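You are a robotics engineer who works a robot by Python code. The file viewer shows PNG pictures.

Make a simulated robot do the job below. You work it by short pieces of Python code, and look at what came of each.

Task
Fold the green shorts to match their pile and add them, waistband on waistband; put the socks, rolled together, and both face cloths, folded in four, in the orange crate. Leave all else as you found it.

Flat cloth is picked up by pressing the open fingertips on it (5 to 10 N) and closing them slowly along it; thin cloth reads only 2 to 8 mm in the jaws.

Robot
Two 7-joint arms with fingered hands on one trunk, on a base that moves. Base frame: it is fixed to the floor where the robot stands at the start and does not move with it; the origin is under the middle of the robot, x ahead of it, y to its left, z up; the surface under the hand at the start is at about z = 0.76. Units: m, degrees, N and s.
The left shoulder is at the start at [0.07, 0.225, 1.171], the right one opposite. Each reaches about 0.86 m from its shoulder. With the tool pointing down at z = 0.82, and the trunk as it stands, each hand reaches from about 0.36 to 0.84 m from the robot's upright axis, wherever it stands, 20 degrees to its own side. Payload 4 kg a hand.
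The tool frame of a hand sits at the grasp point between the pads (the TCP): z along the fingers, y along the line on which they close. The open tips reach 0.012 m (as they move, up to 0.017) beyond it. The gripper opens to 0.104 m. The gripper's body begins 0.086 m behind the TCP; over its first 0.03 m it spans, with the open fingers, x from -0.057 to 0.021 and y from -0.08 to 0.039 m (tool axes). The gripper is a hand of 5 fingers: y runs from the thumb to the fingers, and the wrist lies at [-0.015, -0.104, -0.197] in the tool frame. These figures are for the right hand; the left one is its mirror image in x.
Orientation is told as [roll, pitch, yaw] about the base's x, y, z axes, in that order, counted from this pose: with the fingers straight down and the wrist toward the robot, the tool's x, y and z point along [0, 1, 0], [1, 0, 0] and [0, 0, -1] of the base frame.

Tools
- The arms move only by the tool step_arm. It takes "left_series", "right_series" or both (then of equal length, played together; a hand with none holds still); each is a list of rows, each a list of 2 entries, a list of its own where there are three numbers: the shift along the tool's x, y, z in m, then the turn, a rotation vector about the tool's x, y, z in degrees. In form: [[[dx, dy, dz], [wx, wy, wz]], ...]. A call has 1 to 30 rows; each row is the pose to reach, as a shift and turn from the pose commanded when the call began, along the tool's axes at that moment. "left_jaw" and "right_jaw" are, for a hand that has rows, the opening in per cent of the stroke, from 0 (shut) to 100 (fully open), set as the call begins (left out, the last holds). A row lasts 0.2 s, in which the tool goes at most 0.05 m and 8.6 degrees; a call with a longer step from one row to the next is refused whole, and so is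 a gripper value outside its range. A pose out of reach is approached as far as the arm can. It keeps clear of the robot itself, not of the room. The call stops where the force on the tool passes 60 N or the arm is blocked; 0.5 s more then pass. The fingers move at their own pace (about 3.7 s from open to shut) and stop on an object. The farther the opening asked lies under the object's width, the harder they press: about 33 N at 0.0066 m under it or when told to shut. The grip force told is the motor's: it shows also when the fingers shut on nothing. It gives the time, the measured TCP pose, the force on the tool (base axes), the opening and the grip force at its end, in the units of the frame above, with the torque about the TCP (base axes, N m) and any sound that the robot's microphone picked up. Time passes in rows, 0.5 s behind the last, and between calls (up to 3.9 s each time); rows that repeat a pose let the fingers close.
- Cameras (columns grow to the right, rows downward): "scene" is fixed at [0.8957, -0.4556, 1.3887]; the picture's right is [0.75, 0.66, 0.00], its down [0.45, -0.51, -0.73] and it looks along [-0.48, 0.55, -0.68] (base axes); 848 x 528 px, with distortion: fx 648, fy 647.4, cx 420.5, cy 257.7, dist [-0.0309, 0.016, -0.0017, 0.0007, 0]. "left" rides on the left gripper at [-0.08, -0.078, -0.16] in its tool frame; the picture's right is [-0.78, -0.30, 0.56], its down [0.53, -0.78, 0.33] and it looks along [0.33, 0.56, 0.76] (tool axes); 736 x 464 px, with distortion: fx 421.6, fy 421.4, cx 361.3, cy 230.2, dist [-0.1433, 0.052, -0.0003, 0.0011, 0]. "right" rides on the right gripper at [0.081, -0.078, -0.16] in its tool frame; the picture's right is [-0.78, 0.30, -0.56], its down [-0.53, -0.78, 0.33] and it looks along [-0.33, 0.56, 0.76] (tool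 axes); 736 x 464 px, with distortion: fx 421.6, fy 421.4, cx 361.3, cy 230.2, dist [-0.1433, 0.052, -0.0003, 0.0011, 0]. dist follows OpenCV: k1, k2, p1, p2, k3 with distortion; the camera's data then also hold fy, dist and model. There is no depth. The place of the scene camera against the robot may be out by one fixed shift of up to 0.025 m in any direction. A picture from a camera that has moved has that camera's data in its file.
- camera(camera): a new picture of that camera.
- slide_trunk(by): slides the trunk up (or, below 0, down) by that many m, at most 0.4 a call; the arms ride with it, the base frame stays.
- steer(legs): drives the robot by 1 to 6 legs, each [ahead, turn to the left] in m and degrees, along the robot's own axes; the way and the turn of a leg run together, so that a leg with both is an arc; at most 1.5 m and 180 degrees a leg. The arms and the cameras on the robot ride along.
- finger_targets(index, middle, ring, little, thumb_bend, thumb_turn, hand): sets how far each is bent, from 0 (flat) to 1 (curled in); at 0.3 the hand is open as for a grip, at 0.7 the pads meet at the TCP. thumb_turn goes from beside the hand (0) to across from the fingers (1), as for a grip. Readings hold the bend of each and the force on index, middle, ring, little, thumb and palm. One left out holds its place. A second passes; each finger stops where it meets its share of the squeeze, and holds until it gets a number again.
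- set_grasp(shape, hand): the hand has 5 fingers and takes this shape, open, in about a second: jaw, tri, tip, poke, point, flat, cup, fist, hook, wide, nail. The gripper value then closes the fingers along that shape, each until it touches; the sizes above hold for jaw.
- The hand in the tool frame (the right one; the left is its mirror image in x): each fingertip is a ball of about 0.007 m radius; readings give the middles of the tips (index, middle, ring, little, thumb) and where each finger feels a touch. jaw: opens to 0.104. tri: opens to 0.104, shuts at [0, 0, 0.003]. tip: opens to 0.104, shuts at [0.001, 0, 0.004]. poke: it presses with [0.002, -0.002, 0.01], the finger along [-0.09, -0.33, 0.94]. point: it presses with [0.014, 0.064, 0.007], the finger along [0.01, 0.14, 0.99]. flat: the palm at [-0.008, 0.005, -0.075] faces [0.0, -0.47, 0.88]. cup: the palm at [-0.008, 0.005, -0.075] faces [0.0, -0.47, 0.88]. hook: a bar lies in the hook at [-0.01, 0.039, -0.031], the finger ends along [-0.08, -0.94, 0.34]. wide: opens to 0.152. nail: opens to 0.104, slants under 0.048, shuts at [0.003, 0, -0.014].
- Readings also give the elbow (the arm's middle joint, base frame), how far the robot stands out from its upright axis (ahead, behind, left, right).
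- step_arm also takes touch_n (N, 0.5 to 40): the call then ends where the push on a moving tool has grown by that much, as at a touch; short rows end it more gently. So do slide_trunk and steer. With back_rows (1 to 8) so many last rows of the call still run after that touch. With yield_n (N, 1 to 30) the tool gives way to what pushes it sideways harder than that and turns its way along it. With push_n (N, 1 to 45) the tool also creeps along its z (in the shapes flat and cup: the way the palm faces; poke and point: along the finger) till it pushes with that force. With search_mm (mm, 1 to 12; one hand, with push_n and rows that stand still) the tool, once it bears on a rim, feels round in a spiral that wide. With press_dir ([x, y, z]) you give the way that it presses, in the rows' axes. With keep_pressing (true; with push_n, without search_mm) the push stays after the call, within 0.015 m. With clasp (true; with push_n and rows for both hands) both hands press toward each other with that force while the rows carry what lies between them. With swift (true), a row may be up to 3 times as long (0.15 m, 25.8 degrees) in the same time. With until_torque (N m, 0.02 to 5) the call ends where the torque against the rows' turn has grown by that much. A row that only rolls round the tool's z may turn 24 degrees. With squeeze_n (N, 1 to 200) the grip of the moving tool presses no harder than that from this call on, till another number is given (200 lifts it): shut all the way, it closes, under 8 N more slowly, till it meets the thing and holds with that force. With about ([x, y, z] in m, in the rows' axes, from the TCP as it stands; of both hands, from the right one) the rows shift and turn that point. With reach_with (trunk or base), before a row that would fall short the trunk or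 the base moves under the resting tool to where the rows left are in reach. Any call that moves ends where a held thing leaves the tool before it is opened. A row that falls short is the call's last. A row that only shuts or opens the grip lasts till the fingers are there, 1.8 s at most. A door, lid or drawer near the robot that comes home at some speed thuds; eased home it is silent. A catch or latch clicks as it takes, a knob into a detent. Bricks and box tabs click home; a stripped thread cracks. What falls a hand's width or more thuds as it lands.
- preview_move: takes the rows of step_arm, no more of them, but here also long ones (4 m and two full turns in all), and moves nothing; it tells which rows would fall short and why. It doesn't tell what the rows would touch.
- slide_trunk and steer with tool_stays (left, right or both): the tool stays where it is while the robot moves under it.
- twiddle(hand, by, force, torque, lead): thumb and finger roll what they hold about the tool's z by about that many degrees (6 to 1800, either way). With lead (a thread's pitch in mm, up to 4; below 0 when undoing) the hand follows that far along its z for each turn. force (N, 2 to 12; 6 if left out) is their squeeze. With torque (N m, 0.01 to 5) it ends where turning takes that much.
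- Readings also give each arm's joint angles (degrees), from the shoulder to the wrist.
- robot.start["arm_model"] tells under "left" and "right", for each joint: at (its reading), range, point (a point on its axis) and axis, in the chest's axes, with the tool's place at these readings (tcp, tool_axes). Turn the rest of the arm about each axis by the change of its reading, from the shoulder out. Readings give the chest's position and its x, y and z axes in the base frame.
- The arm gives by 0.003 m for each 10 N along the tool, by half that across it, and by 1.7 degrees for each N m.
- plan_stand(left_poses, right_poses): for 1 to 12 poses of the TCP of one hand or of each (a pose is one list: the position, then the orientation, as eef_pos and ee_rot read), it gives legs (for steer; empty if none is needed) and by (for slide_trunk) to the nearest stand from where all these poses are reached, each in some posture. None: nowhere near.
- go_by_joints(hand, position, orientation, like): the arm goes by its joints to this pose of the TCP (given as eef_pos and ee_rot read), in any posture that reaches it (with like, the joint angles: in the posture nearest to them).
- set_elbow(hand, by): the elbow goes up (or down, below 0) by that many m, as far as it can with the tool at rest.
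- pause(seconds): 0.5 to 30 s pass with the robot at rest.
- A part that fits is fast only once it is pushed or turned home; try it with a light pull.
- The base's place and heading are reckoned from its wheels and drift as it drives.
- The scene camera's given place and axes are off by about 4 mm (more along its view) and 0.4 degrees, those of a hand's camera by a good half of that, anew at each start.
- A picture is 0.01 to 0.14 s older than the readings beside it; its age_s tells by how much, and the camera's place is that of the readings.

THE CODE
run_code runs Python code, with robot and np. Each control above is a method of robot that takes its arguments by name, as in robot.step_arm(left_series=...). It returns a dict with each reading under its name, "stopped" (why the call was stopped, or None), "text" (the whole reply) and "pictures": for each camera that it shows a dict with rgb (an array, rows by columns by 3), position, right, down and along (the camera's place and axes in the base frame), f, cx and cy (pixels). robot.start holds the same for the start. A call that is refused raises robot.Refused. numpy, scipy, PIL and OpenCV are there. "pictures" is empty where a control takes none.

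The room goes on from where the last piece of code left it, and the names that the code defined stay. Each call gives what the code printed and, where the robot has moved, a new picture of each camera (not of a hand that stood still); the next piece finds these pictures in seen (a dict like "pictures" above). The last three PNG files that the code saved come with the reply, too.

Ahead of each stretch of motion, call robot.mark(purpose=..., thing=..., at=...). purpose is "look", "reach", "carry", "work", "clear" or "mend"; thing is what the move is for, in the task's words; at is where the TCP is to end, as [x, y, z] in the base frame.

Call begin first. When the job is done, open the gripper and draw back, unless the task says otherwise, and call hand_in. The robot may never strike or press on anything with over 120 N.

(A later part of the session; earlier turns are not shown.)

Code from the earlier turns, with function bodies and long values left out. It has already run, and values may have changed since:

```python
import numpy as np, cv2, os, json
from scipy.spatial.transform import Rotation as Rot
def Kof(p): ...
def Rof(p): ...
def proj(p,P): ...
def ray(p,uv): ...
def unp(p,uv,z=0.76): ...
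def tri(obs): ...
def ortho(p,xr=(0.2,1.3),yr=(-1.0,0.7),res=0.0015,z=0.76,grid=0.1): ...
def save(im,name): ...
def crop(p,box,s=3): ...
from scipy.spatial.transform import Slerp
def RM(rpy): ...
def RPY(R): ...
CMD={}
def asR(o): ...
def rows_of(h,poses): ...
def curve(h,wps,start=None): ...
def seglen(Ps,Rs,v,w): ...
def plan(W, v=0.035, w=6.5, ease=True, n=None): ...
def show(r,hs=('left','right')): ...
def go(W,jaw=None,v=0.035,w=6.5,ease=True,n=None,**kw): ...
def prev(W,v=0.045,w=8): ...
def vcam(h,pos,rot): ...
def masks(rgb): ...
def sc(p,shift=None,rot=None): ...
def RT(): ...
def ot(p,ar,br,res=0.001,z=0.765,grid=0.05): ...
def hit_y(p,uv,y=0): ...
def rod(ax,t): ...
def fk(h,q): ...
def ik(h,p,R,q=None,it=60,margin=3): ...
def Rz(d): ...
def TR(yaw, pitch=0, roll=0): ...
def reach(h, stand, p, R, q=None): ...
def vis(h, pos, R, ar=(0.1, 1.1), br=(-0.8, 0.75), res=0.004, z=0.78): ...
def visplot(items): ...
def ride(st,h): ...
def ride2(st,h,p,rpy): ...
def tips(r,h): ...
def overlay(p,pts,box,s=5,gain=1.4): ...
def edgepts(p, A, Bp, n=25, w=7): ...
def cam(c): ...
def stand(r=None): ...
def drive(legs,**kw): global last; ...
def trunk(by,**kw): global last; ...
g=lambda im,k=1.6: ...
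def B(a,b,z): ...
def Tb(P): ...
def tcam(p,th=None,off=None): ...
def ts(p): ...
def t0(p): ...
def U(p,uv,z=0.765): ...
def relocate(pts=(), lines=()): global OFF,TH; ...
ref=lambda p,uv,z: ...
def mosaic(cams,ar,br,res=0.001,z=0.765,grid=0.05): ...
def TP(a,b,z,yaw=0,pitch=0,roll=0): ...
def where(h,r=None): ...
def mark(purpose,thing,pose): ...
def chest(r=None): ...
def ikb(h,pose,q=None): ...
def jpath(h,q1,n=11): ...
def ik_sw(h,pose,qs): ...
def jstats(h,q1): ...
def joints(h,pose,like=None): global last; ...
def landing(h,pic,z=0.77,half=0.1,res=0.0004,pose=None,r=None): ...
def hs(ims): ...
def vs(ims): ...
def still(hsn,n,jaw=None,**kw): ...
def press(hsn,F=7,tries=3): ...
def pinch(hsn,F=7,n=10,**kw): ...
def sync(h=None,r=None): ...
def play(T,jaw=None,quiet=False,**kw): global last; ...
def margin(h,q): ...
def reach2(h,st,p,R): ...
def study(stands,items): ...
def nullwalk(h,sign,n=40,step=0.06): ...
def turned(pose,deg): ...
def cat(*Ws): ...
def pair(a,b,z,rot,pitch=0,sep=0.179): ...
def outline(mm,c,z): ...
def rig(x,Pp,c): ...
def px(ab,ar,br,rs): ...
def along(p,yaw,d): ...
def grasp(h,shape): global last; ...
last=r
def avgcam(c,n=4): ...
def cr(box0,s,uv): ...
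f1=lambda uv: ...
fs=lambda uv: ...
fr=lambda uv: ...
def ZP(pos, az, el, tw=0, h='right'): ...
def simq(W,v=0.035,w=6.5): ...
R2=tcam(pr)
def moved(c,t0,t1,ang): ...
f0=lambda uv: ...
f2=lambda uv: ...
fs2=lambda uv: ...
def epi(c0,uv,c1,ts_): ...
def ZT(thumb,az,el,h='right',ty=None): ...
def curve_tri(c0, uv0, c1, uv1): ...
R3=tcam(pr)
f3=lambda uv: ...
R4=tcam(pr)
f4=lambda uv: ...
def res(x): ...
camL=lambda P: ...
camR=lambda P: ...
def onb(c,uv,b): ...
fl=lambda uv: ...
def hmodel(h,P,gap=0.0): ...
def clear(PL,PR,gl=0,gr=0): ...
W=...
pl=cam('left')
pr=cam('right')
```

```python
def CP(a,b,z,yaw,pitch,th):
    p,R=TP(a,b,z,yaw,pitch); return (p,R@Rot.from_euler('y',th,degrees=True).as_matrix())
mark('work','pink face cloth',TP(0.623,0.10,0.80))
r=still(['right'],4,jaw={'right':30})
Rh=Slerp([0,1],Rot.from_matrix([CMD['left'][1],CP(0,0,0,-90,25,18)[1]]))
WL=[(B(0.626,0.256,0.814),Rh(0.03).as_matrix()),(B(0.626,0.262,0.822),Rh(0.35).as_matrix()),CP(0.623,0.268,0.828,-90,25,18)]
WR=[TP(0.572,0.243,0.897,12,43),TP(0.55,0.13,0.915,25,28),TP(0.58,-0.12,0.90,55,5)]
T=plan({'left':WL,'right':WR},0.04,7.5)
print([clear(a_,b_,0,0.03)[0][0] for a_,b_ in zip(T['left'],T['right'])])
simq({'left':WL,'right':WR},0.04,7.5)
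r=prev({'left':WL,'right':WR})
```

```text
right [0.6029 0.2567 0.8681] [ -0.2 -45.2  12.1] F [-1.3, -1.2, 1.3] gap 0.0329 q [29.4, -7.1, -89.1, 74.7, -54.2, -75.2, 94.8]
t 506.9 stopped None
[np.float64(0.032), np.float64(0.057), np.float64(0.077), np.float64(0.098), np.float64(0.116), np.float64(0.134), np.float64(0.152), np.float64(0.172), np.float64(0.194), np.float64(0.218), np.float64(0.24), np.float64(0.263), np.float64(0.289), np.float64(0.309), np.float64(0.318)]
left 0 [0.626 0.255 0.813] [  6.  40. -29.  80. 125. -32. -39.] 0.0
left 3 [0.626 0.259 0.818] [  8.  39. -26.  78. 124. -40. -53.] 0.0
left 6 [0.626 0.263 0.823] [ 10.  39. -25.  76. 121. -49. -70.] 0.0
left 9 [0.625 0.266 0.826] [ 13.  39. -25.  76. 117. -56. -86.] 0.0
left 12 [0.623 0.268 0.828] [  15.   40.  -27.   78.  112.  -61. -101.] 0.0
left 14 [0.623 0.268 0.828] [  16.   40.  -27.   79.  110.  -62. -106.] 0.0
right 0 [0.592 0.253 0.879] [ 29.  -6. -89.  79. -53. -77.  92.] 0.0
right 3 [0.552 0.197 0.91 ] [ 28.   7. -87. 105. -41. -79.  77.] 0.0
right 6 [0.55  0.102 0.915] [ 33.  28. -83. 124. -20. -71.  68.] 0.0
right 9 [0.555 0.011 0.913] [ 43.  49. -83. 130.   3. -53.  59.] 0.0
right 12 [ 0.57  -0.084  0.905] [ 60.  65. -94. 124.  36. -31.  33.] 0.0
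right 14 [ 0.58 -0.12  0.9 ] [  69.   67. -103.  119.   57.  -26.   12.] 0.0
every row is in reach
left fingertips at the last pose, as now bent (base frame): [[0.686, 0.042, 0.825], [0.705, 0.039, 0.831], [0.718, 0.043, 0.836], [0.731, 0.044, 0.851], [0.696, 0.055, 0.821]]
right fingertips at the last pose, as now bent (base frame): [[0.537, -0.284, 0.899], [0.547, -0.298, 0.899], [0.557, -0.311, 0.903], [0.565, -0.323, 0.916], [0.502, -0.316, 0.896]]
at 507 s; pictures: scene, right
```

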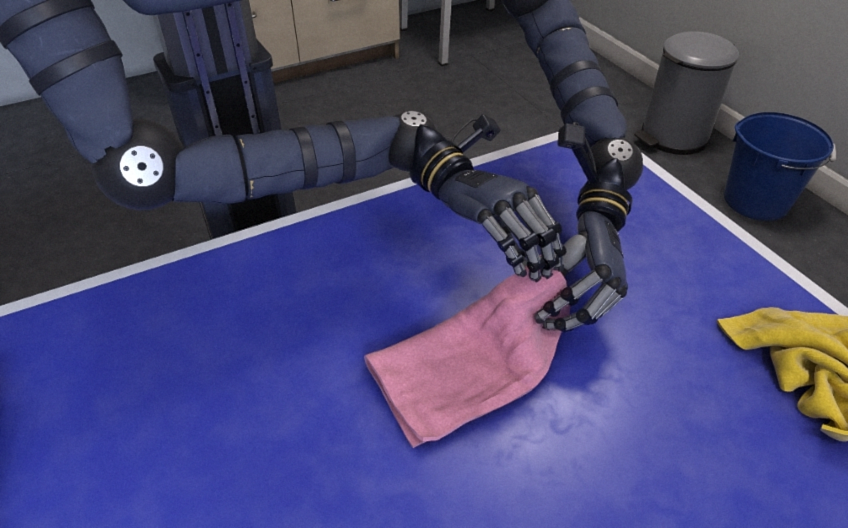

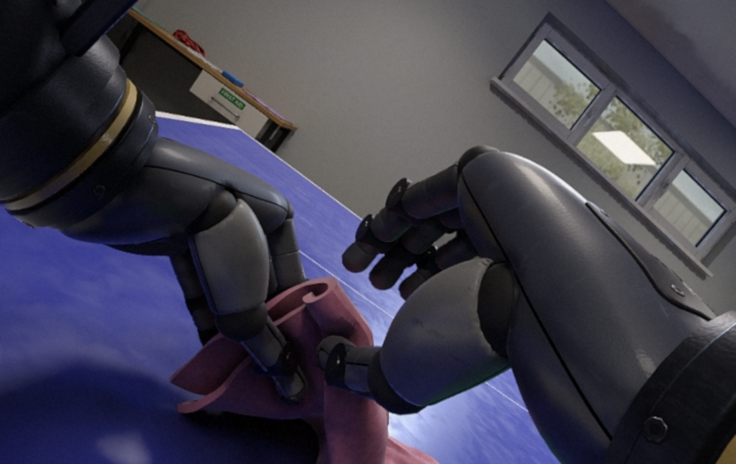

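```python
WR=[TP(0.572,0.243,0.897,12,43),TP(0.575,0.11,0.92,25,25),TP(0.63,-0.14,0.90,50,3)]
r=go({'left':WL,'right':WR},v=0.04,w=7.5)
ps=cam('scene'); pl=cam('left'); pr=cam('right')
save(ortho(ts(ps),(0.50,0.76),(0.02,0.38),0.0004,0.774,0.02),'o')
```

```text
left [0.6234 0.2677 0.8275] [ 18.  -25.4 -89.8] F [-1.2, 2.0, -0.2] gap 0.0 q [15.9, 40.3, -27.4, 78.8, 110.5, -61.9, -106.7]
right [ 0.6284 -0.1396  0.9008] [-0.1 -2.9 49.9] F [0.5, -2.3, 2.7] gap 0.0329 q [64.5, 64.5, -92.2, 111.4, 65.4, -31.1, 6.2]
t 511.0 stopped None
at 511 s; pictures: scene, right, left, o.png
```

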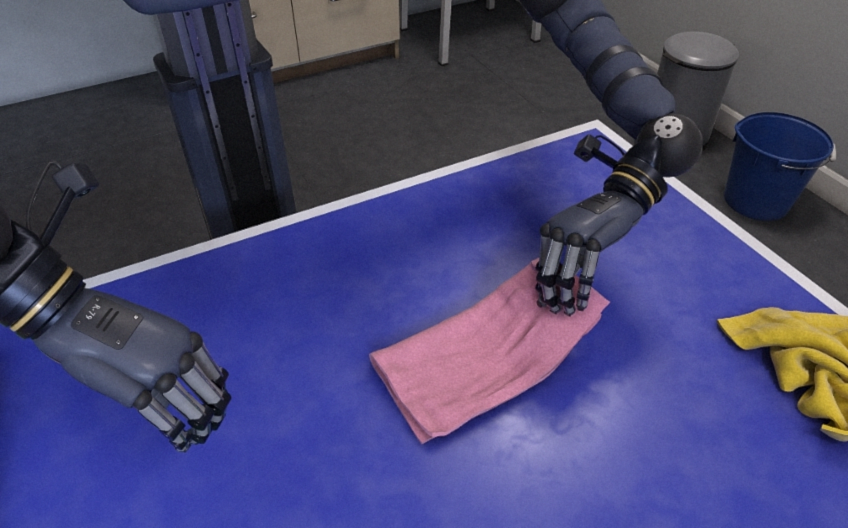

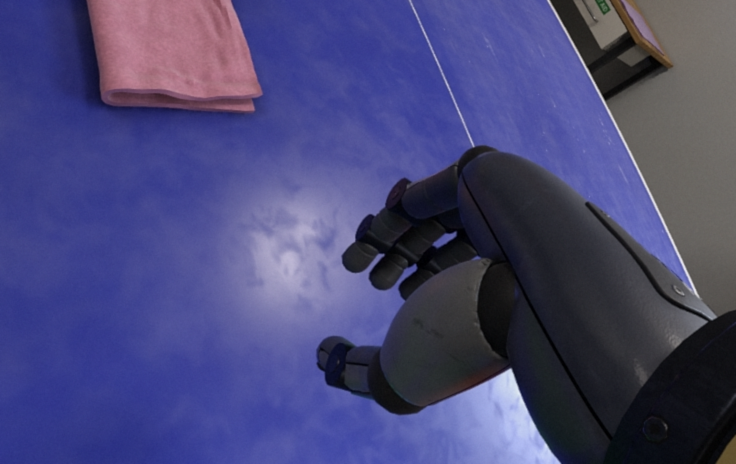

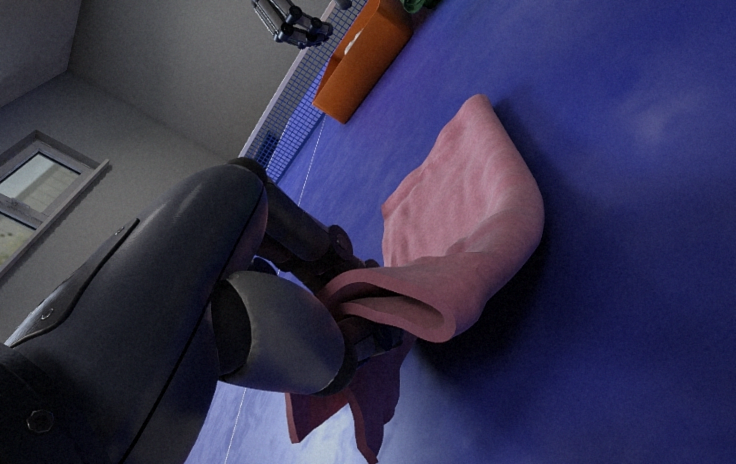

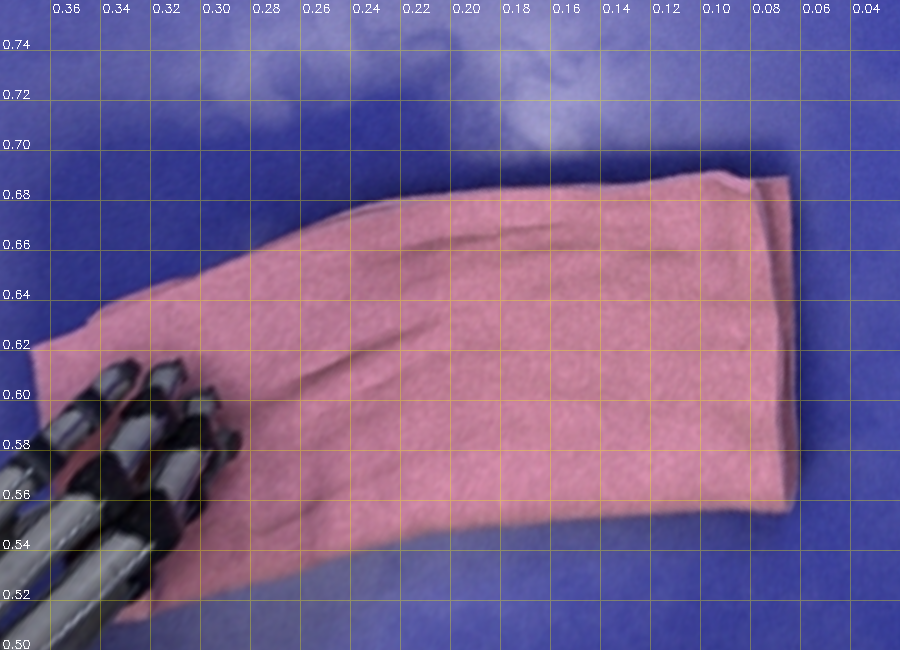

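```python
S_=ts(ps); L_=tcam(pl); R_=tcam(pr)
Pc=Tb(CMD['left'][0]); Rc=TR(-90,25)
for nm,o_ in (('far upper',[(L_,(293,443)),(S_,(610,302))]),('crease',[(L_,(447,338)),(S_,(543,247))])):
    X,e=tri(o_); print(nm,X.round(3),e,(Rc.T@(X-Pc)).round(3))
X,uv=epi(L_,(447,338),S_,np.arange(0.10,0.18,0.01))
for x,u in zip(X,uv): print(x.round(3),u.round(0),(Rc.T@(x-Pc)).round(3))
X,uv=epi(L_,(378,462),S_,np.arange(0.18,0.25,0.01))
for x,u in zip(X,uv): print('low',x.round(3),u.round(0),(Rc.T@(x-Pc)).round(3))
save(crop(ps,(490,220,630,350),7),'s')
```

```text
far upper [0.661 0.321 0.836] [0.0007, 0.0007] [ 0.038 -0.045 -0.03 ]
crease [0.559 0.313 0.838] [0.0113, 0.0113] [-0.064 -0.036 -0.028]
[0.554 0.334 0.851] [565. 233.] [-0.07  -0.051 -0.049]
[0.56  0.328 0.845] [564. 241.] [-0.064 -0.048 -0.041]
[0.565 0.323 0.839] [562. 249.] [-0.058 -0.045 -0.034]
[0.571 0.317 0.833] [560. 257.] [-0.052 -0.042 -0.026]
[0.577 0.311 0.827] [558. 264.] [-0.047 -0.039 -0.018]
[0.582 0.305 0.822] [556. 272.] [-0.041 -0.036 -0.011]
[0.588 0.299 0.816] [554. 280.] [-0.035 -0.034 -0.003]
[0.594 0.294 0.81 ] [553. 288.] [-0.03  -0.031  0.005]
low [0.635 0.33  0.811] [598. 299.] [ 0.011 -0.063 -0.012]
low [0.643 0.326 0.806] [599. 307.] [ 0.019 -0.062 -0.005]
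low [0.65  0.323 0.801] [600. 316.] [ 0.027 -0.061  0.001]
low [0.658 0.32  0.795] [601. 324.] [ 0.034 -0.061  0.007]
low [0.666 0.316 0.79 ] [602. 332.] [ 0.042 -0.06   0.014]
low [0.673 0.313 0.784] [603. 341.] [ 0.05  -0.059  0.02 ]
low [0.681 0.309 0.779] [604. 349.] [ 0.057 -0.058  0.027]
low [0.688 0.306 0.774] [604. 358.] [ 0.065 -0.057  0.033]
at 511 s; pictures: s.png
```

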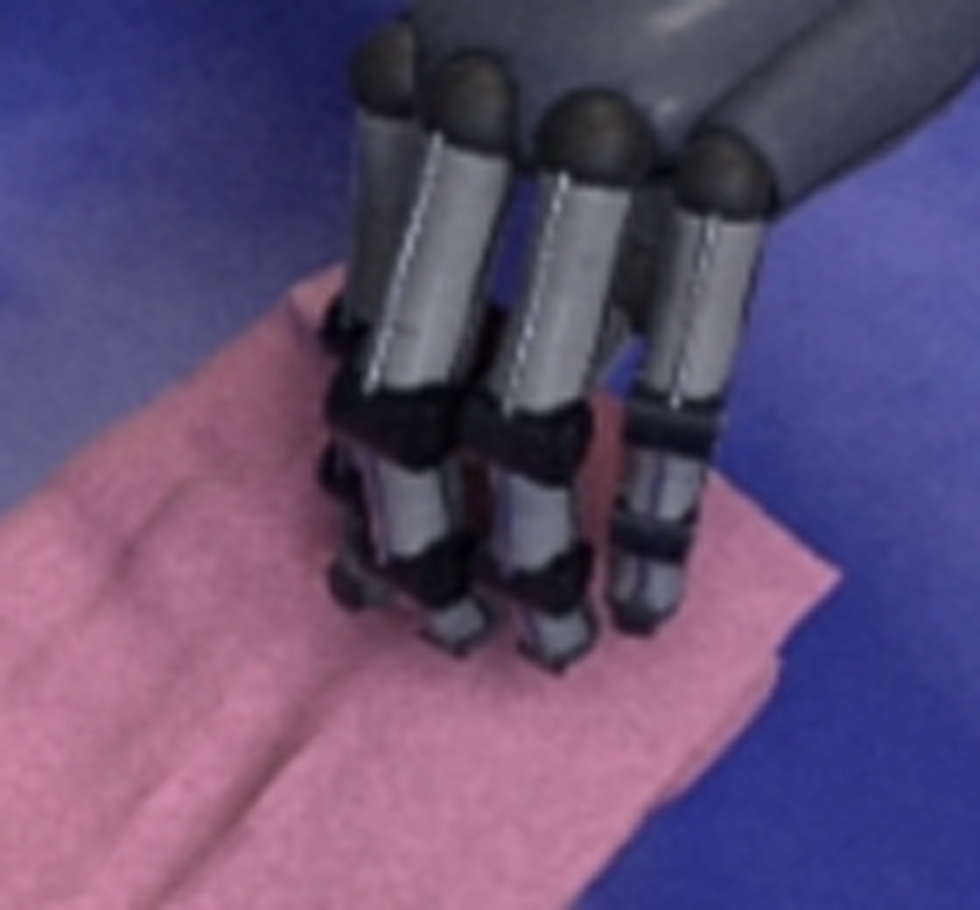

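```python
W=[CP(0.626,0.237,0.846,-90,10,15),CP(0.628,0.192,0.851,-90,-10,12),CP(0.630,0.150,0.834,-90,-30,8),CP(0.630,0.117,0.803,-90,-46,5)]
simq({'left':W},0.02,6)
print(clear(W[-1],CMD['right'],0.04,0.03))
r=prev({'left':W})
if 'fall short' not in r['text']:
    r=go({'left':W},v=0.02,w=6)
    ps=cam('scene'); pl=cam('left'); pr=cam('right')
    save(g(crop(pr,(40,0,340,160),3.5),1.4),'r'); save(crop(ps,(330,280,570,470),4),'s')
```

```text
left 0 [0.624 0.264 0.831] [  17.   41.  -29.   81.  108.  -61. -104.] 0.0
left 3 [0.626 0.234 0.847] [ 25.  43. -40.  92.  88. -57. -80.] 0.0
left 6 [0.628 0.197 0.851] [ 35.  37. -52.  97.  66. -66. -57.] 0.0
left 9 [0.63  0.163 0.841] [ 43.  26. -61.  92.  51. -79. -44.] 0.0
left 12 [0.63  0.129 0.817] [ 48.  11. -70.  78.  42. -89. -37.] 0.0
left 14 [0.63  0.117 0.803] [ 48.   5. -73.  70.  39. -90. -36.] 0.0
((np.float64(0.114), 'flange', 'pip1'), (np.float64(0.772), 'i'), (np.float64(0.889), 'th'))
every row is in reach
left fingertips at the last pose, as now bent (base frame): [[0.642, -0.094, 0.795], [0.658, -0.099, 0.797], [0.673, -0.107, 0.805], [0.683, -0.122, 0.813], [0.649, -0.087, 0.807]]
left [0.6292 0.1178 0.8038] [  5.1  46.1 -90.2] F [2.5, 3.1, -2.1] gap 0.0 q [47.7, 5.5, -72.2, 70.2, 38.2, -91.1, -36.6]
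t 514.5 stopped None
at 516 s; pictures: scene, left, r.png, s.png
```

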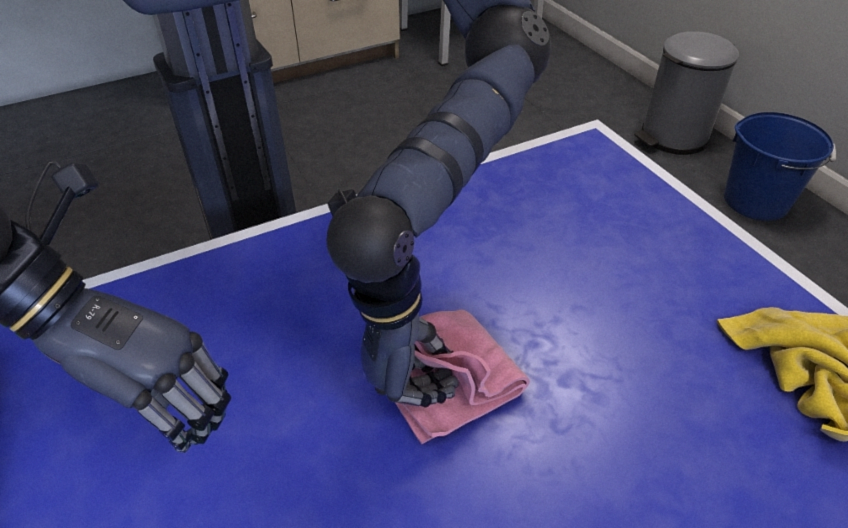

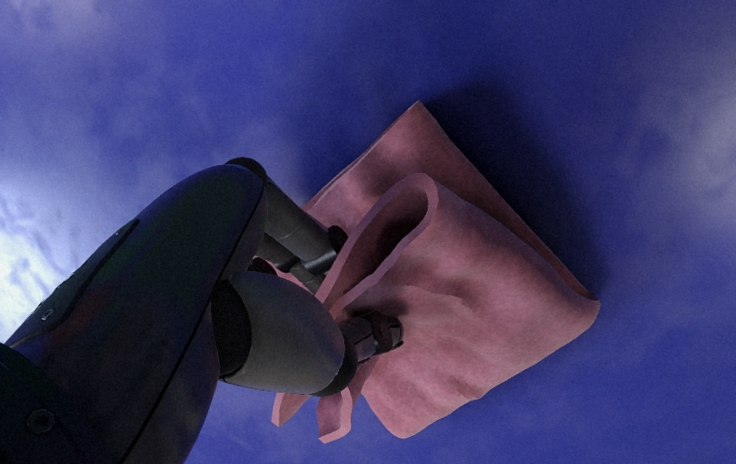

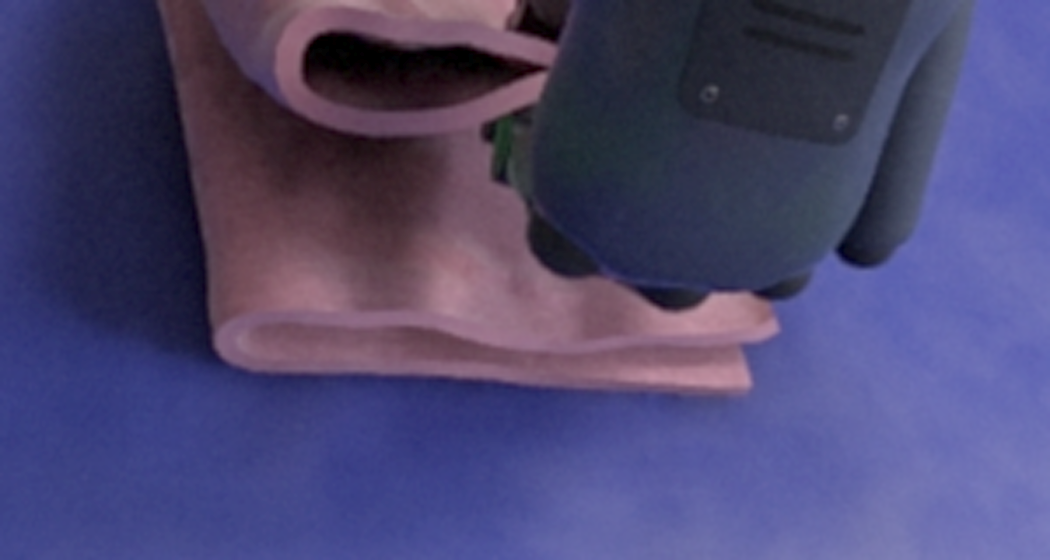

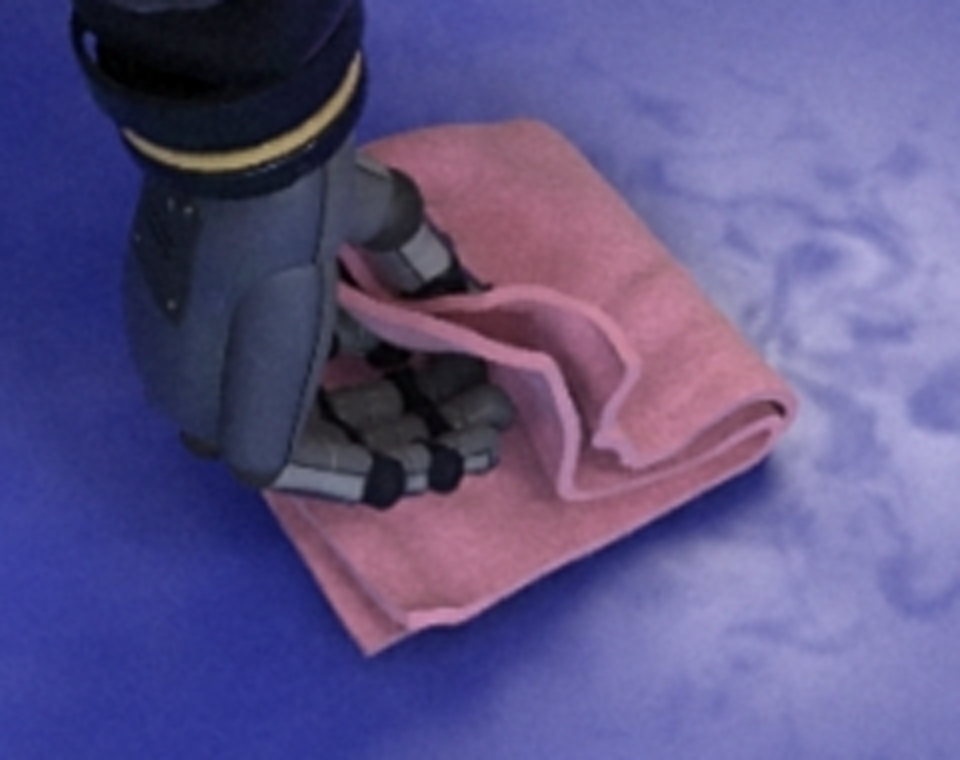

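```python
S_=ts(ps); L_=tcam(pl)
print(unp(S_,(528,382),0.772),U(pl,(600,305),0.772),U(pl,(405,437),0.772),U(pl,(419,101),0.772),unp(S_,(422,443),0.765))
r=still(['left'],4,jaw={'left':26})
ps=cam('scene'); save(crop(ps,(330,280,570,470),4),'s'); print(Tb(tips(last,'left')).round(3))
```

```text
[[0.6746 0.2082 0.772 ]] [[0.5503 0.1954 0.772 ]] [[0.693  0.2144 0.772 ]] [[0.5579 0.0623 0.772 ]] [[0.6845 0.068  0.765 ]]
left [0.6293 0.1172 0.8035] [  5.1  46.  -90.3] F [2.6, 3.4, -2.1] gap 0.0278 q [47.7, 5.4, -72.2, 70.1, 38.2, -91.0, -36.6]
t 517.3 stopped None
[[0.624 0.106 0.785]
 [0.642 0.105 0.786]
 [0.656 0.101 0.79 ]
 [0.671 0.09  0.797]
 [0.629 0.134 0.818]]
at 517 s; pictures: scene, left, s.png
```

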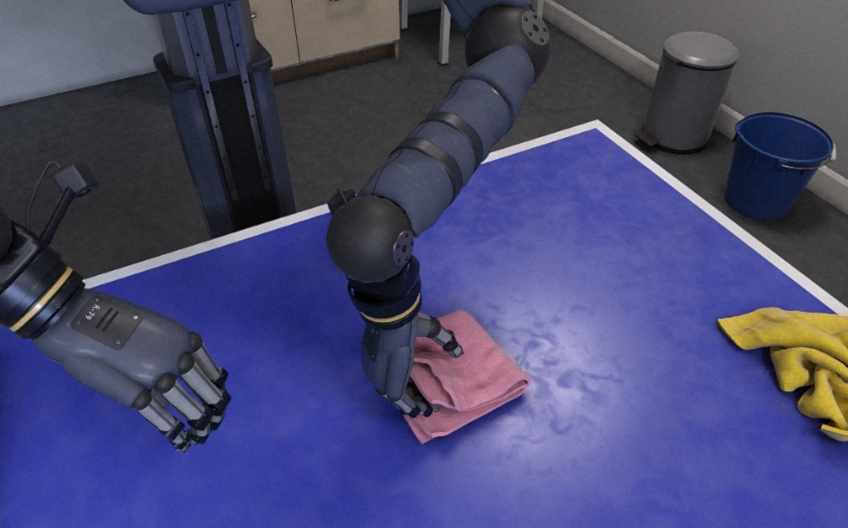

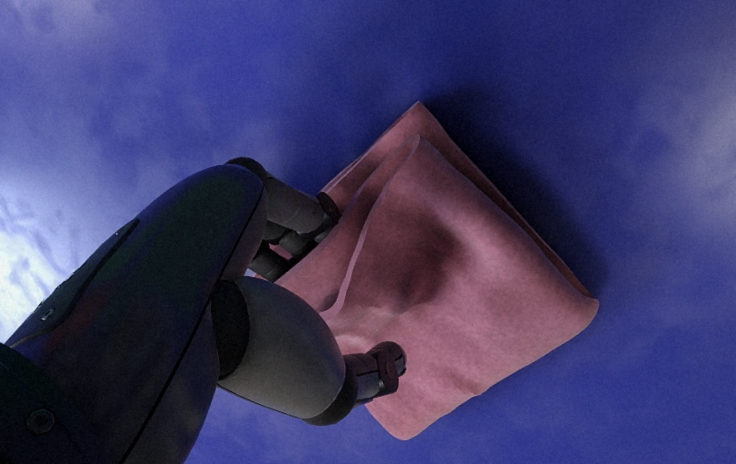

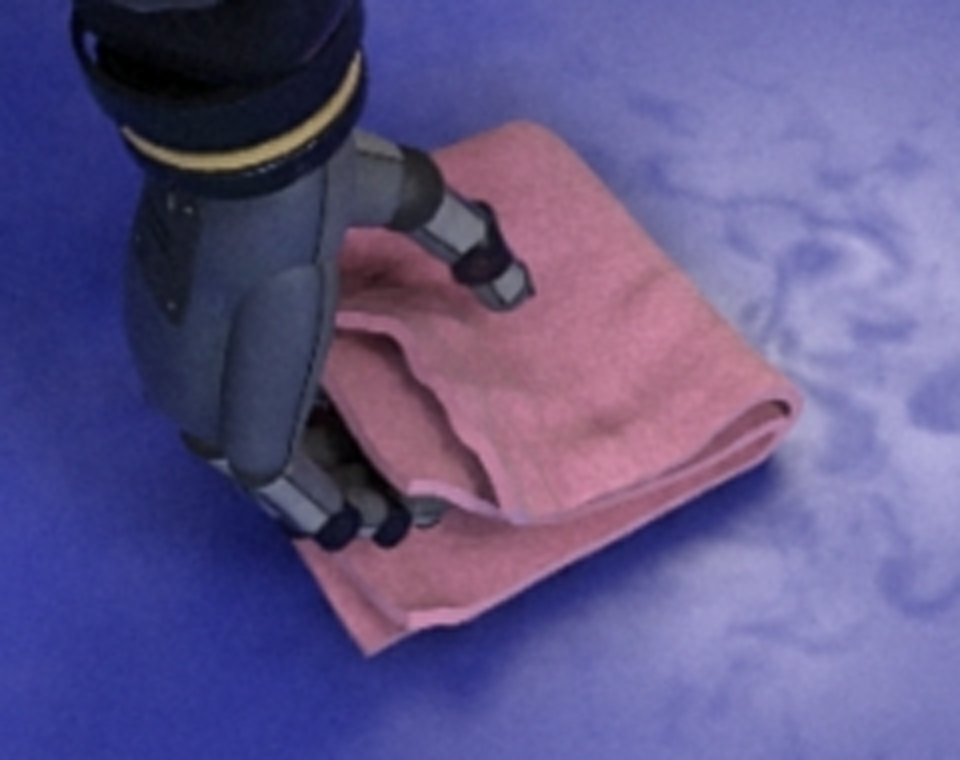

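```python
mark('clear','pink face cloth',TP(0.63,0.16,0.88))
W=[CP(0.630,0.085,0.803,-90,-42,5),CP(0.630,0.05,0.812,-90,-35,3),CP(0.63,0.055,0.855,-90,-20,0),CP(0.625,0.19,0.88,-90,0,0)]
print([clear(w,CMD['right'],0.03,0.03)[0] for w in W])
r=go({'left':W},v=0.028,w=7)
ps=cam('scene'); pl=cam('left'); pr=cam('right')
save(ortho(ts(ps),(0.52,0.74),(0.02,0.26),0.0003,0.778,0.02),'o'); save(g(crop(pr,(40,0,340,160),3.5),1.4),'r')
```

```text
[(np.float64(0.093), 'flange', 'pip1'), (np.float64(0.077), 'palm2', 'pip1'), (np.float64(0.088), 'kn2', 'pip1'), (np.float64(0.23), 'pip3', 'pip1')]
left [0.6243 0.1904 0.88  ] [  0.1   0.1 -90. ] F [0.1, 0.6, 0.4] gap 0.0278 q [35.2, 31.6, -40.8, 89.8, 76.6, -79.1, -59.1]
t 520.1 stopped None
at 520 s; pictures: scene, left, o.png, r.png
```

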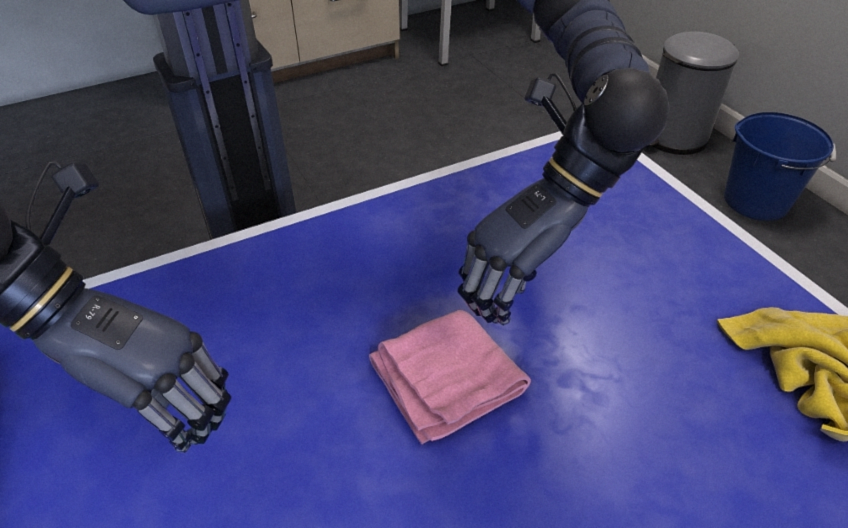

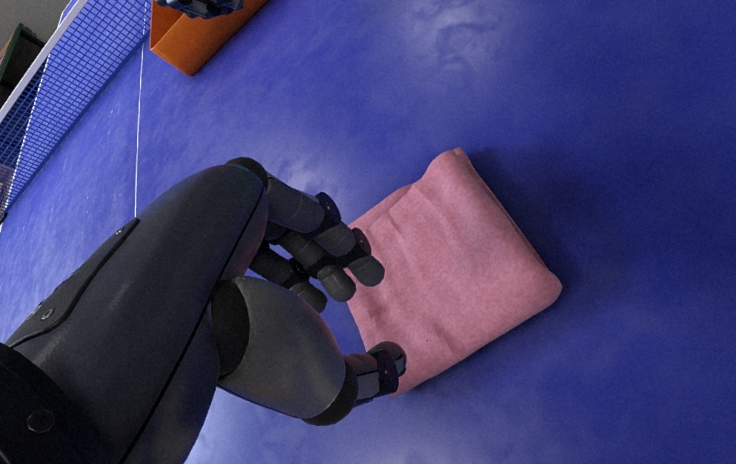

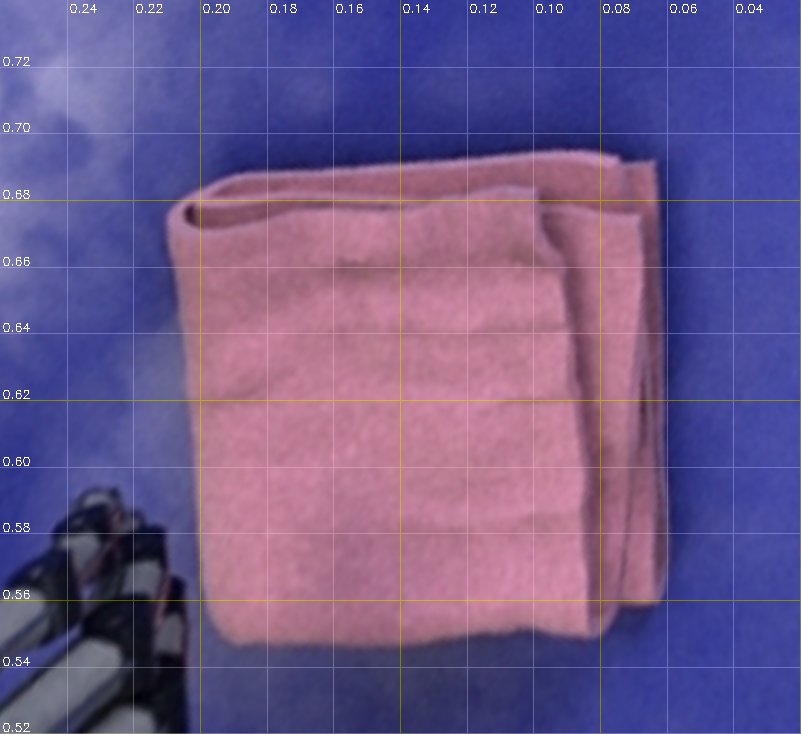

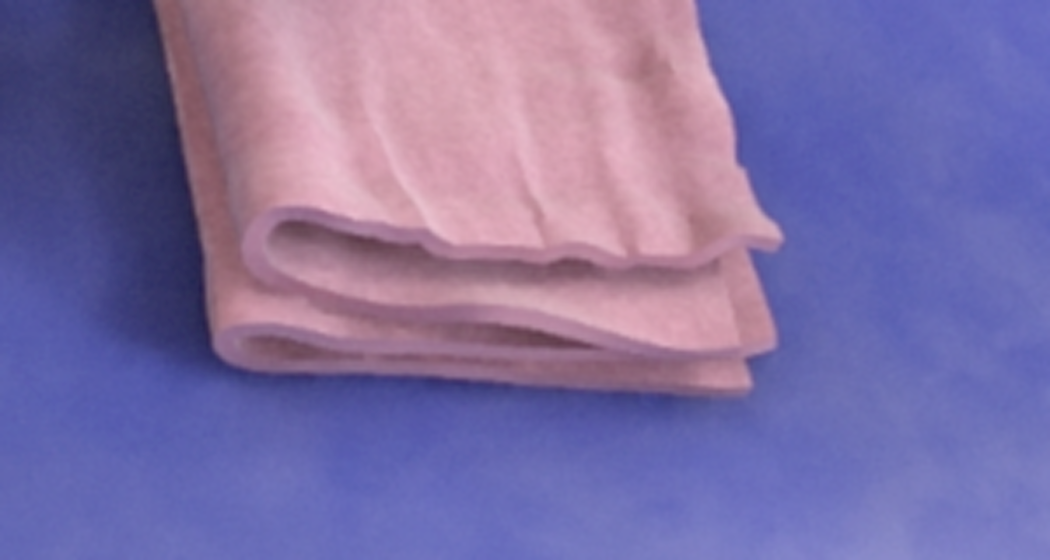

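```python
print('crate rim corner',unp(R2,(563,53),0.837),unp(R3,(540,45),0.837),unp(R4,(568,35),0.837))
print('crease',U(pl,(562,290),0.774),U(pl,(470,357),0.774),U(pl,(410,388),0.774))
PG=TP(0.617,0.193,0.778,95,-6)
WR=[TP(0.622,0.05,0.875,78,0),TP(0.617,0.185,0.83,95,-5)]
WL=[TP(0.635,0.33,0.90,-45,0),TP(0.66,0.45,0.87,30,3)]
simq({'left':WL,'right':WR},0.035,8)
T=plan({'left':WL,'right':WR},0.035,8); print([clear(a_,b_,0.03,0.03)[0][0] for a_,b_ in zip(T['left'],T['right'])])
q=last['right_joint angles']
for P in [WR[1],PG,TP(0.617,0.11,0.90,95,-3),TP(0.63,-0.05,0.97,60,5),TP(0.67,-0.30,1.0,20,10),TP(0.685,-0.483,0.99,0,10),TP(0.685,-0.483,0.90,0,5),TP(0.785,-0.483,0.795,0,5)]:
    q,e=ik_sw('right',P,q); print(Tb(P[0]).round(3),q.round(0),round(e,4))
```

```text
crate rim corner [[ 0.8617 -0.4098  0.837 ]] [[ 0.8618 -0.411   0.837 ]] [[ 0.8606 -0.4083  0.837 ]]
crease [[0.5516 0.1962 0.774 ]] [[0.6216 0.2061 0.774 ]] [[0.6688 0.2067 0.774 ]]
left 0 [0.625 0.2   0.882] [ 34.  33. -40.  91.  76. -78. -57.] 0.0
left 3 [0.629 0.27  0.895] [ 27.  42. -32.  97.  74. -71. -43.] 0.0
left 6 [0.635 0.33  0.9  ] [ 20.  49. -25. 102.  67. -64. -24.] 0.0
left 9 [0.642 0.377 0.898] [ 14.  51. -20. 105.  53. -59.  -2.] 0.0
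left 12 [0.649 0.416 0.891] [  9.  48. -15. 106.  35. -62.  21.] 0.0
left 15 [0.657 0.444 0.877] [  9.  40. -12. 104.  17. -70.  40.] 0.0
left 17 [0.66 0.45 0.87] [ 10.  37. -12. 102.  11. -73.  46.] 0.0
right 0 [ 0.628 -0.126  0.899] [ 66.  63. -94. 111.  65. -31.   7.] 0.0
right 3 [ 0.625 -0.029  0.888] [ 67.  47. -95. 106.  67. -35.   2.] 0.0
right 6 [0.622 0.051 0.875] [ 69.  33. -97.  96.  78. -37. -13.] 0.0
right 9 [0.62  0.106 0.862] [ 69.  22. -98.  88.  80. -39. -17.] 0.0
right 12 [0.618 0.153 0.848] [ 68.  13. -98.  79.  84. -41. -23.] 0.0
right 15 [0.617 0.181 0.835] [ 66.   6. -98.  70.  88. -44. -32.] 0.0
right 17 [0.617 0.185 0.83 ] [ 66.   5. -97.  67.  89. -45. -35.] 0.0
[np.float64(0.227), np.float64(0.217), np.float64(0.204), np.float64(0.194), np.float64(0.188), np.float64(0.184), np.float64(0.184), np.float64(0.186), np.float64(0.188), np.float64(0.189), np.float64(0.188), np.float64(0.174), np.float64(0.161), np.float64(0.15), np.float64(0.141), np.float64(0.135), np.float64(0.131), np.float64(0.129)]
[0.617 0.185 0.83 ] [ 67.   5. -99.  67.  91. -44. -35.] 0.0
[0.617 0.193 0.778] [  62.   -0. -100.   56.   92.  -42.  -42.] 0.0
[0.617 0.11  0.9  ] [ 74.  21. -97.  87.  93. -46. -33.] 0.0
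[ 0.63 -0.05  0.97] [ 79.  55. -98. 114.  73. -36.   7.] 0.0
[ 0.67 -0.3   1.  ] [ 78.  85. -95. 113.  65. -30.  23.] 0.0
[ 0.685 -0.483  0.99 ] [ 77.  90. -96.  92.  80. -25.  12.] 0.0
[ 0.685 -0.483  0.9  ] [  71.   82. -102.   83.   82.  -18.   11.] 0.0
[ 0.785 -0.483  0.795] [ 53.  51. -81.  37. 121. -21. -37.] 0.0
at 520 s; pictures: none, as the robot has not moved
```

```python
save(crop(R2,(540,0,736,150),5),'r')
print(unp(R2,[(575,57),(620,62),(680,67),(730,71)],0.837).round(4))
print(unp(R3,[(555,49),(620,50),(680,50),(725,50)],0.837).round(4))
for path in ([TP(0.617,0.11,0.90,95,-3),TP(0.66,-0.05,0.97,60,0),TP(0.70,-0.30,0.985,20,0),TP(0.69,-0.483,0.985,0,0),TP(0.685,-0.483,0.90,0,0),TP(0.785,-0.483,0.795,0,5)],
             [TP(0.617,0.11,0.90,95,-3),TP(0.70,-0.05,0.97,50,10),TP(0.74,-0.30,0.985,15,15),TP(0.69,-0.483,0.985,0,15),TP(0.685,-0.483,0.90,0,10),TP(0.785,-0.483,0.795,0,5)]):
  for q in ([62,0,-100,56,92,-42,-42],[45,5,-55,56,50,-42,-42]):
    q,e=ik_sw('right',PG,q); print('start',q.round(0))
    Pp=[PG]+path
    for i in range(len(path)):
        sl=Slerp([0,1],Rot.from_matrix([Pp[i][1],Pp[i+1][1]]))
        for t in np.linspace(0,1,8)[1:]: q,e=ik_sw('right',(Pp[i][0]*(1-t)+Pp[i+1][0]*t,sl(t).as_matrix()),q)
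        print(Tb(Pp[i+1][0]).round(3),q.round(0),round(e,4))
```

```text
[[ 0.8424 -0.4035  0.837 ]
 [ 0.7868 -0.4023  0.837 ]
 [ 0.7244 -0.4039  0.837 ]
 [ 0.6802 -0.4043  0.837 ]]
[[ 0.8365 -0.4003  0.837 ]
 [ 0.7531 -0.3983  0.837 ]
 [ 0.6883 -0.3985  0.837 ]
 [ 0.6462 -0.3974  0.837 ]]
start [  62.   -0. -100.   56.   92.  -42.  -42.]
[0.617 0.11  0.9  ] [ 74.  21. -97.  87.  93. -46. -33.] 0.0
[ 0.66 -0.05  0.97] [ 81.  50. -97. 106.  79. -42.   1.] 0.0
[ 0.7   -0.3    0.985] [ 82.  75. -96. 102.  76. -41.  15.] 0.0
[ 0.69  -0.483  0.985] [ 81.  85. -96.  86.  86. -39.   6.] 0.0
[ 0.685 -0.483  0.9  ] [  73.   80. -101.   81.   87.  -25.    7.] 0.0
[ 0.785 -0.483  0.795] [ 53.  51. -81.  37. 121. -21. -37.] 0.0
start [ 43.  -3. -63.  56.  59. -61. -48.]
[0.617 0.11  0.9  ] [ 45.  14. -56.  87.  66. -75. -39.] 0.0
[ 0.66 -0.05  0.97] [ 39.  37. -40. 106.  62. -74. -12.] 0.0
[ 0.7   -0.3    0.985] [ 25.  61. -21. 102.  63. -65.   4.] 0.0
[ 0.69  -0.483  0.985] [ 13.  73. -10.  86.  72. -55.   2.] 0.0
[ 0.685 -0.483  0.9  ] [  9.  67. -13.  81.  68. -46.  -1.] 0.0
[ 0.785 -0.483  0.795] [ 36.  42. -21.  37.  70. -37. -34.] 0.0
start [  62.   -0. -100.   56.   92.  -42.  -42.]
[0.617 0.11  0.9  ] [ 74.  21. -97.  87.  93. -46. -33.] 0.0
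[ 0.7  -0.05  0.97] [ 75.  51. -93. 105.  67. -32.  14.] 0.0
[ 0.74  -0.3    0.985] [ 70.  76. -88. 102.  53. -26.  35.] 0.0
[ 0.69  -0.483  0.985] [ 68.  91. -90.  93.  74. -17.  18.] 0.0
[ 0.685 -0.483  0.9  ] [ 63.  83. -95.  85.  72. -11.  20.] 0.0
[ 0.785 -0.483  0.795] [ 52.  51. -78.  37. 118. -21. -36.] 0.0
start [ 43.  -3. -63.  56.  59. -61. -48.]
[0.617 0.11  0.9  ] [ 45.  14. -56.  87.  66. -75. -39.] 0.0
[ 0.7  -0.05  0.97] [ 34.  36. -36. 105.  56. -63.  -8.] 0.0
[ 0.74  -0.3    0.985] [ 17.  56. -14. 102.  54. -50.   7.] 0.0
[ 0.69  -0.483  0.985] [-14.  71.  12.  93.  69. -37.   3.] 0.0
[ 0.685 -0.483  0.9  ] [ -4.  65.  -2.  85.  67. -35.  -2.] 0.0
[ 0.785 -0.483  0.795] [ 36.  41. -19.  37.  69. -37. -34.] 0.0
at 520 s; pictures: r.png
```

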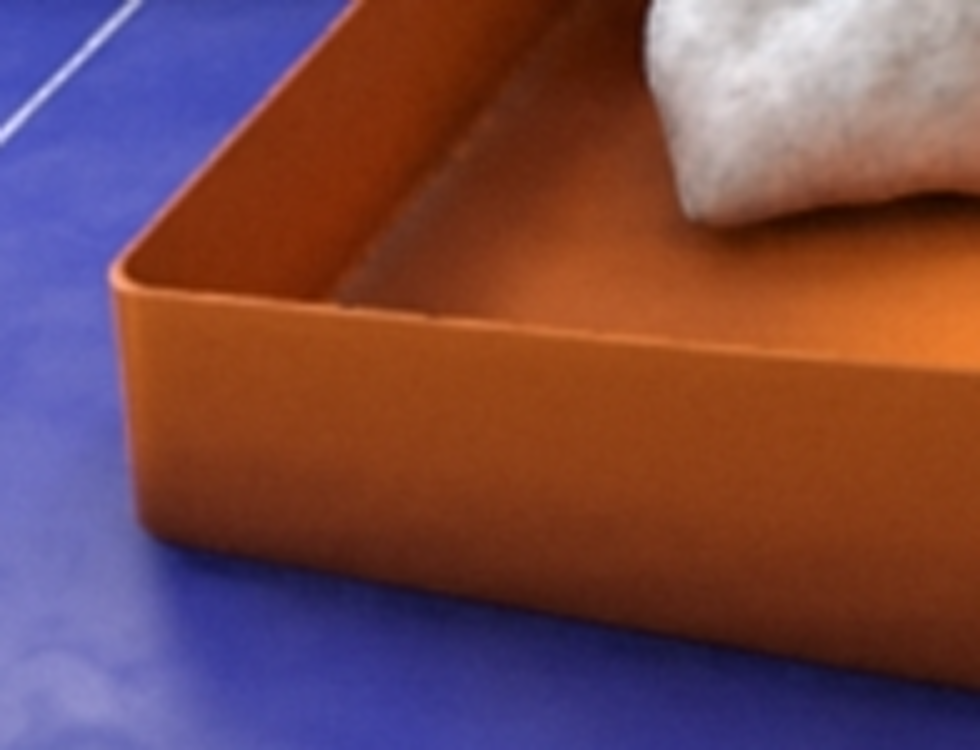

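```python
mark('reach','pink face cloth, folded in four',PG)
WR=[TP(0.622,0.05,0.875,78,0),TP(0.617,0.188,0.825,95,-5),TP(0.617,0.1935,0.781,95,-6)]
WL=[TP(0.635,0.33,0.90,-45,0),TP(0.66,0.445,0.875,20,3),TP(0.675,0.46,0.86,42,3)]
r=go({'left':WL,'right':WR},jaw={'left':33,'right':33},v=0.035,w=8)
press(['right'],6)
pl=cam('left'); pr=cam('right'); ps=cam('scene')
save(g(crop(pr,(200,160,520,440),3),1.5),'r'); print(Tb(tips(last,'right')).round(3))
```

```text
left [0.6746 0.4597 0.8597] [-0.1 -2.9 41.8] F [0.0, 0.5, 1.4] gap 0.0332 q [13.9, 31.1, -12.0, 96.6, 2.1, -78.2, 52.9]
right [0.6173 0.1937 0.782 ] [ 0.   6.  94.9] F [1.6, -1.3, 1.7] gap 0.0346 q [61.1, -0.2, -97.8, 56.8, 90.1, -43.2, -41.6]
t 524.4 stopped None
press [7.2] [0.7787]
[[0.609 0.217 0.772]
 [0.627 0.219 0.772]
 [0.642 0.22  0.775]
 [0.658 0.226 0.788]
 [0.62  0.17  0.778]]
at 526 s; pictures: scene, right, left, r.png
```

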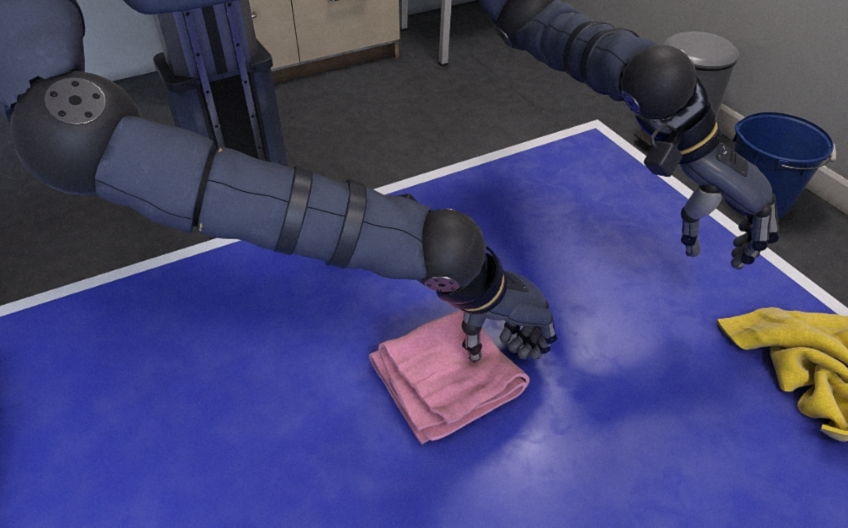

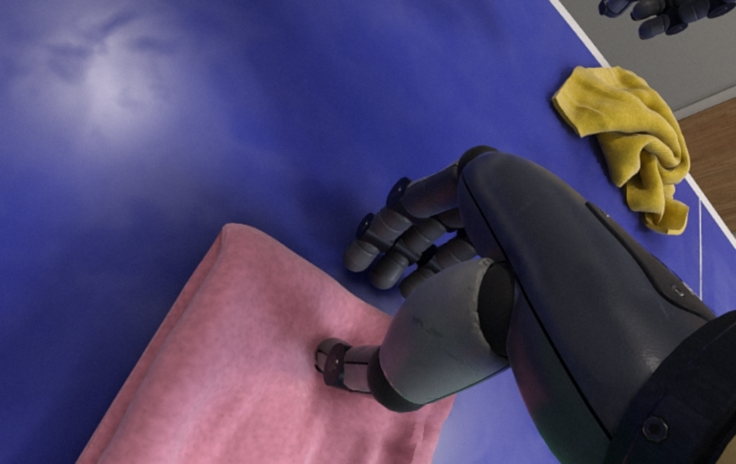

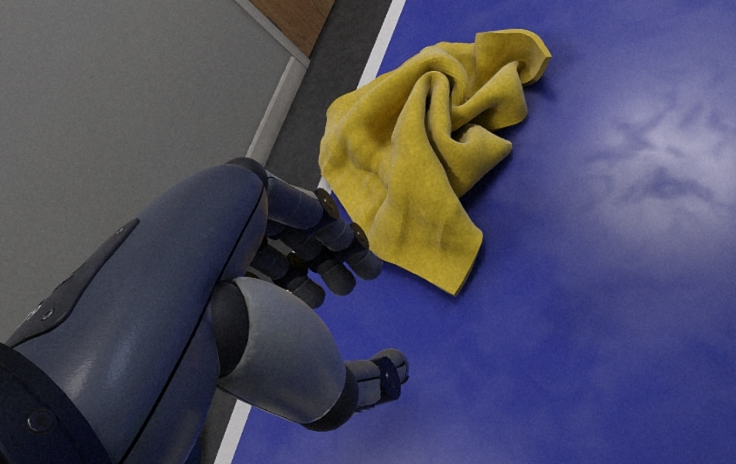

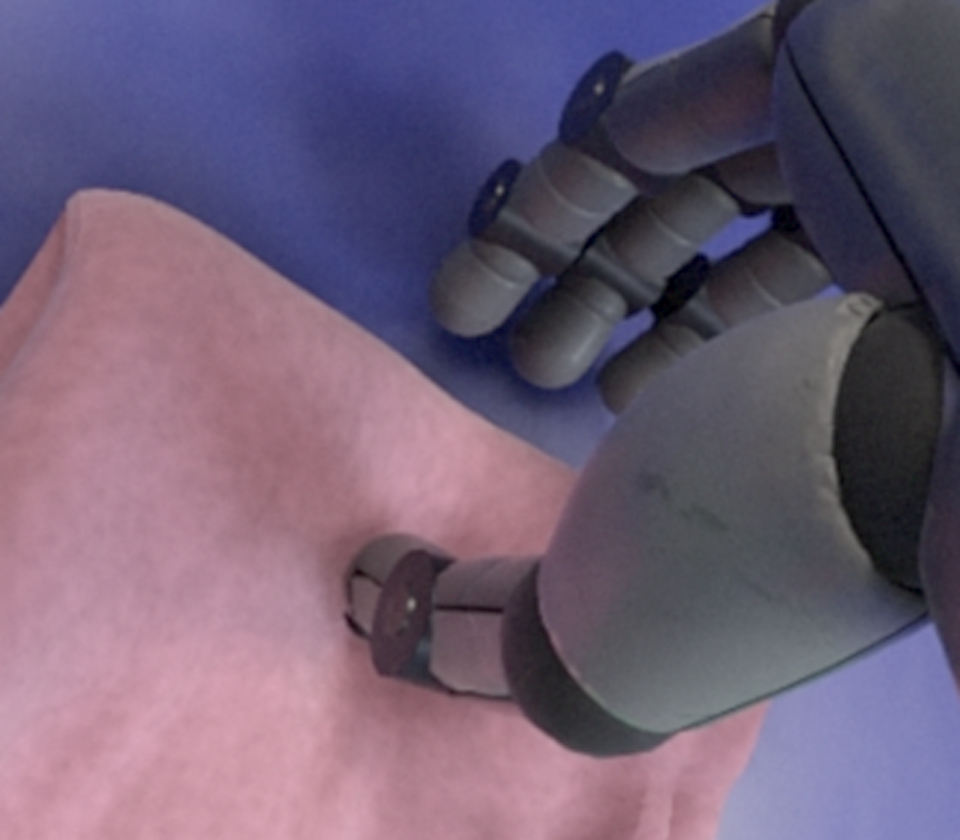

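```python
p0=Tb(CMD['right'][0])
T={'right':[TP(p0[0]+0.002*min(1,(i+1)/6),p0[1]-0.020*min(1,(i+1)/6),p0[2],95,max(-22,-10-2.5*i)) for i in range(8)]}
mark('carry','pink face cloth, folded in four',TP(0.785,-0.488,0.795))
r=play(T,jaw={'right':0},push_n=6)
print(last['right_fingertips'])
r=go({'right':[TP(0.619,0.168,0.80,95,-20),TP(0.619,0.15,0.835,95,-15)]},v=0.018)
pr=cam('right'); ps=cam('scene'); pl=cam('left')
save(g(crop(pr,(100,130,520,464),2.5),1.5),'r'); save(crop(ps,(330,260,570,470),4),'s')
```

```text
right [0.62   0.173  0.7768] [-0.1 21.8 94.8] F [0.6, -2.1, 6.2] gap 0.0 q [64.6, -7.2, -103.9, 50.7, 84.6, -53.4, -32.6]
t 527.8 stopped None
[[0.0087, -0.0007, 0.0039], [-0.0118, 0.003, 0.0038], [-0.0273, 0.0001, -0.0001], [-0.0442, 0.0023, -0.0123], [-0.0005, -0.0184, 0.0034]]
right [0.6188 0.1494 0.8372] [ 0.  15.2 94.9] F [0.7, -1.1, 0.3] gap 0.0 q [65.3, 5.7, -92.9, 70.2, 78.8, -57.6, -28.7]
t 529.6 stopped None
at 530 s; pictures: scene, right, r.png, s.png
```

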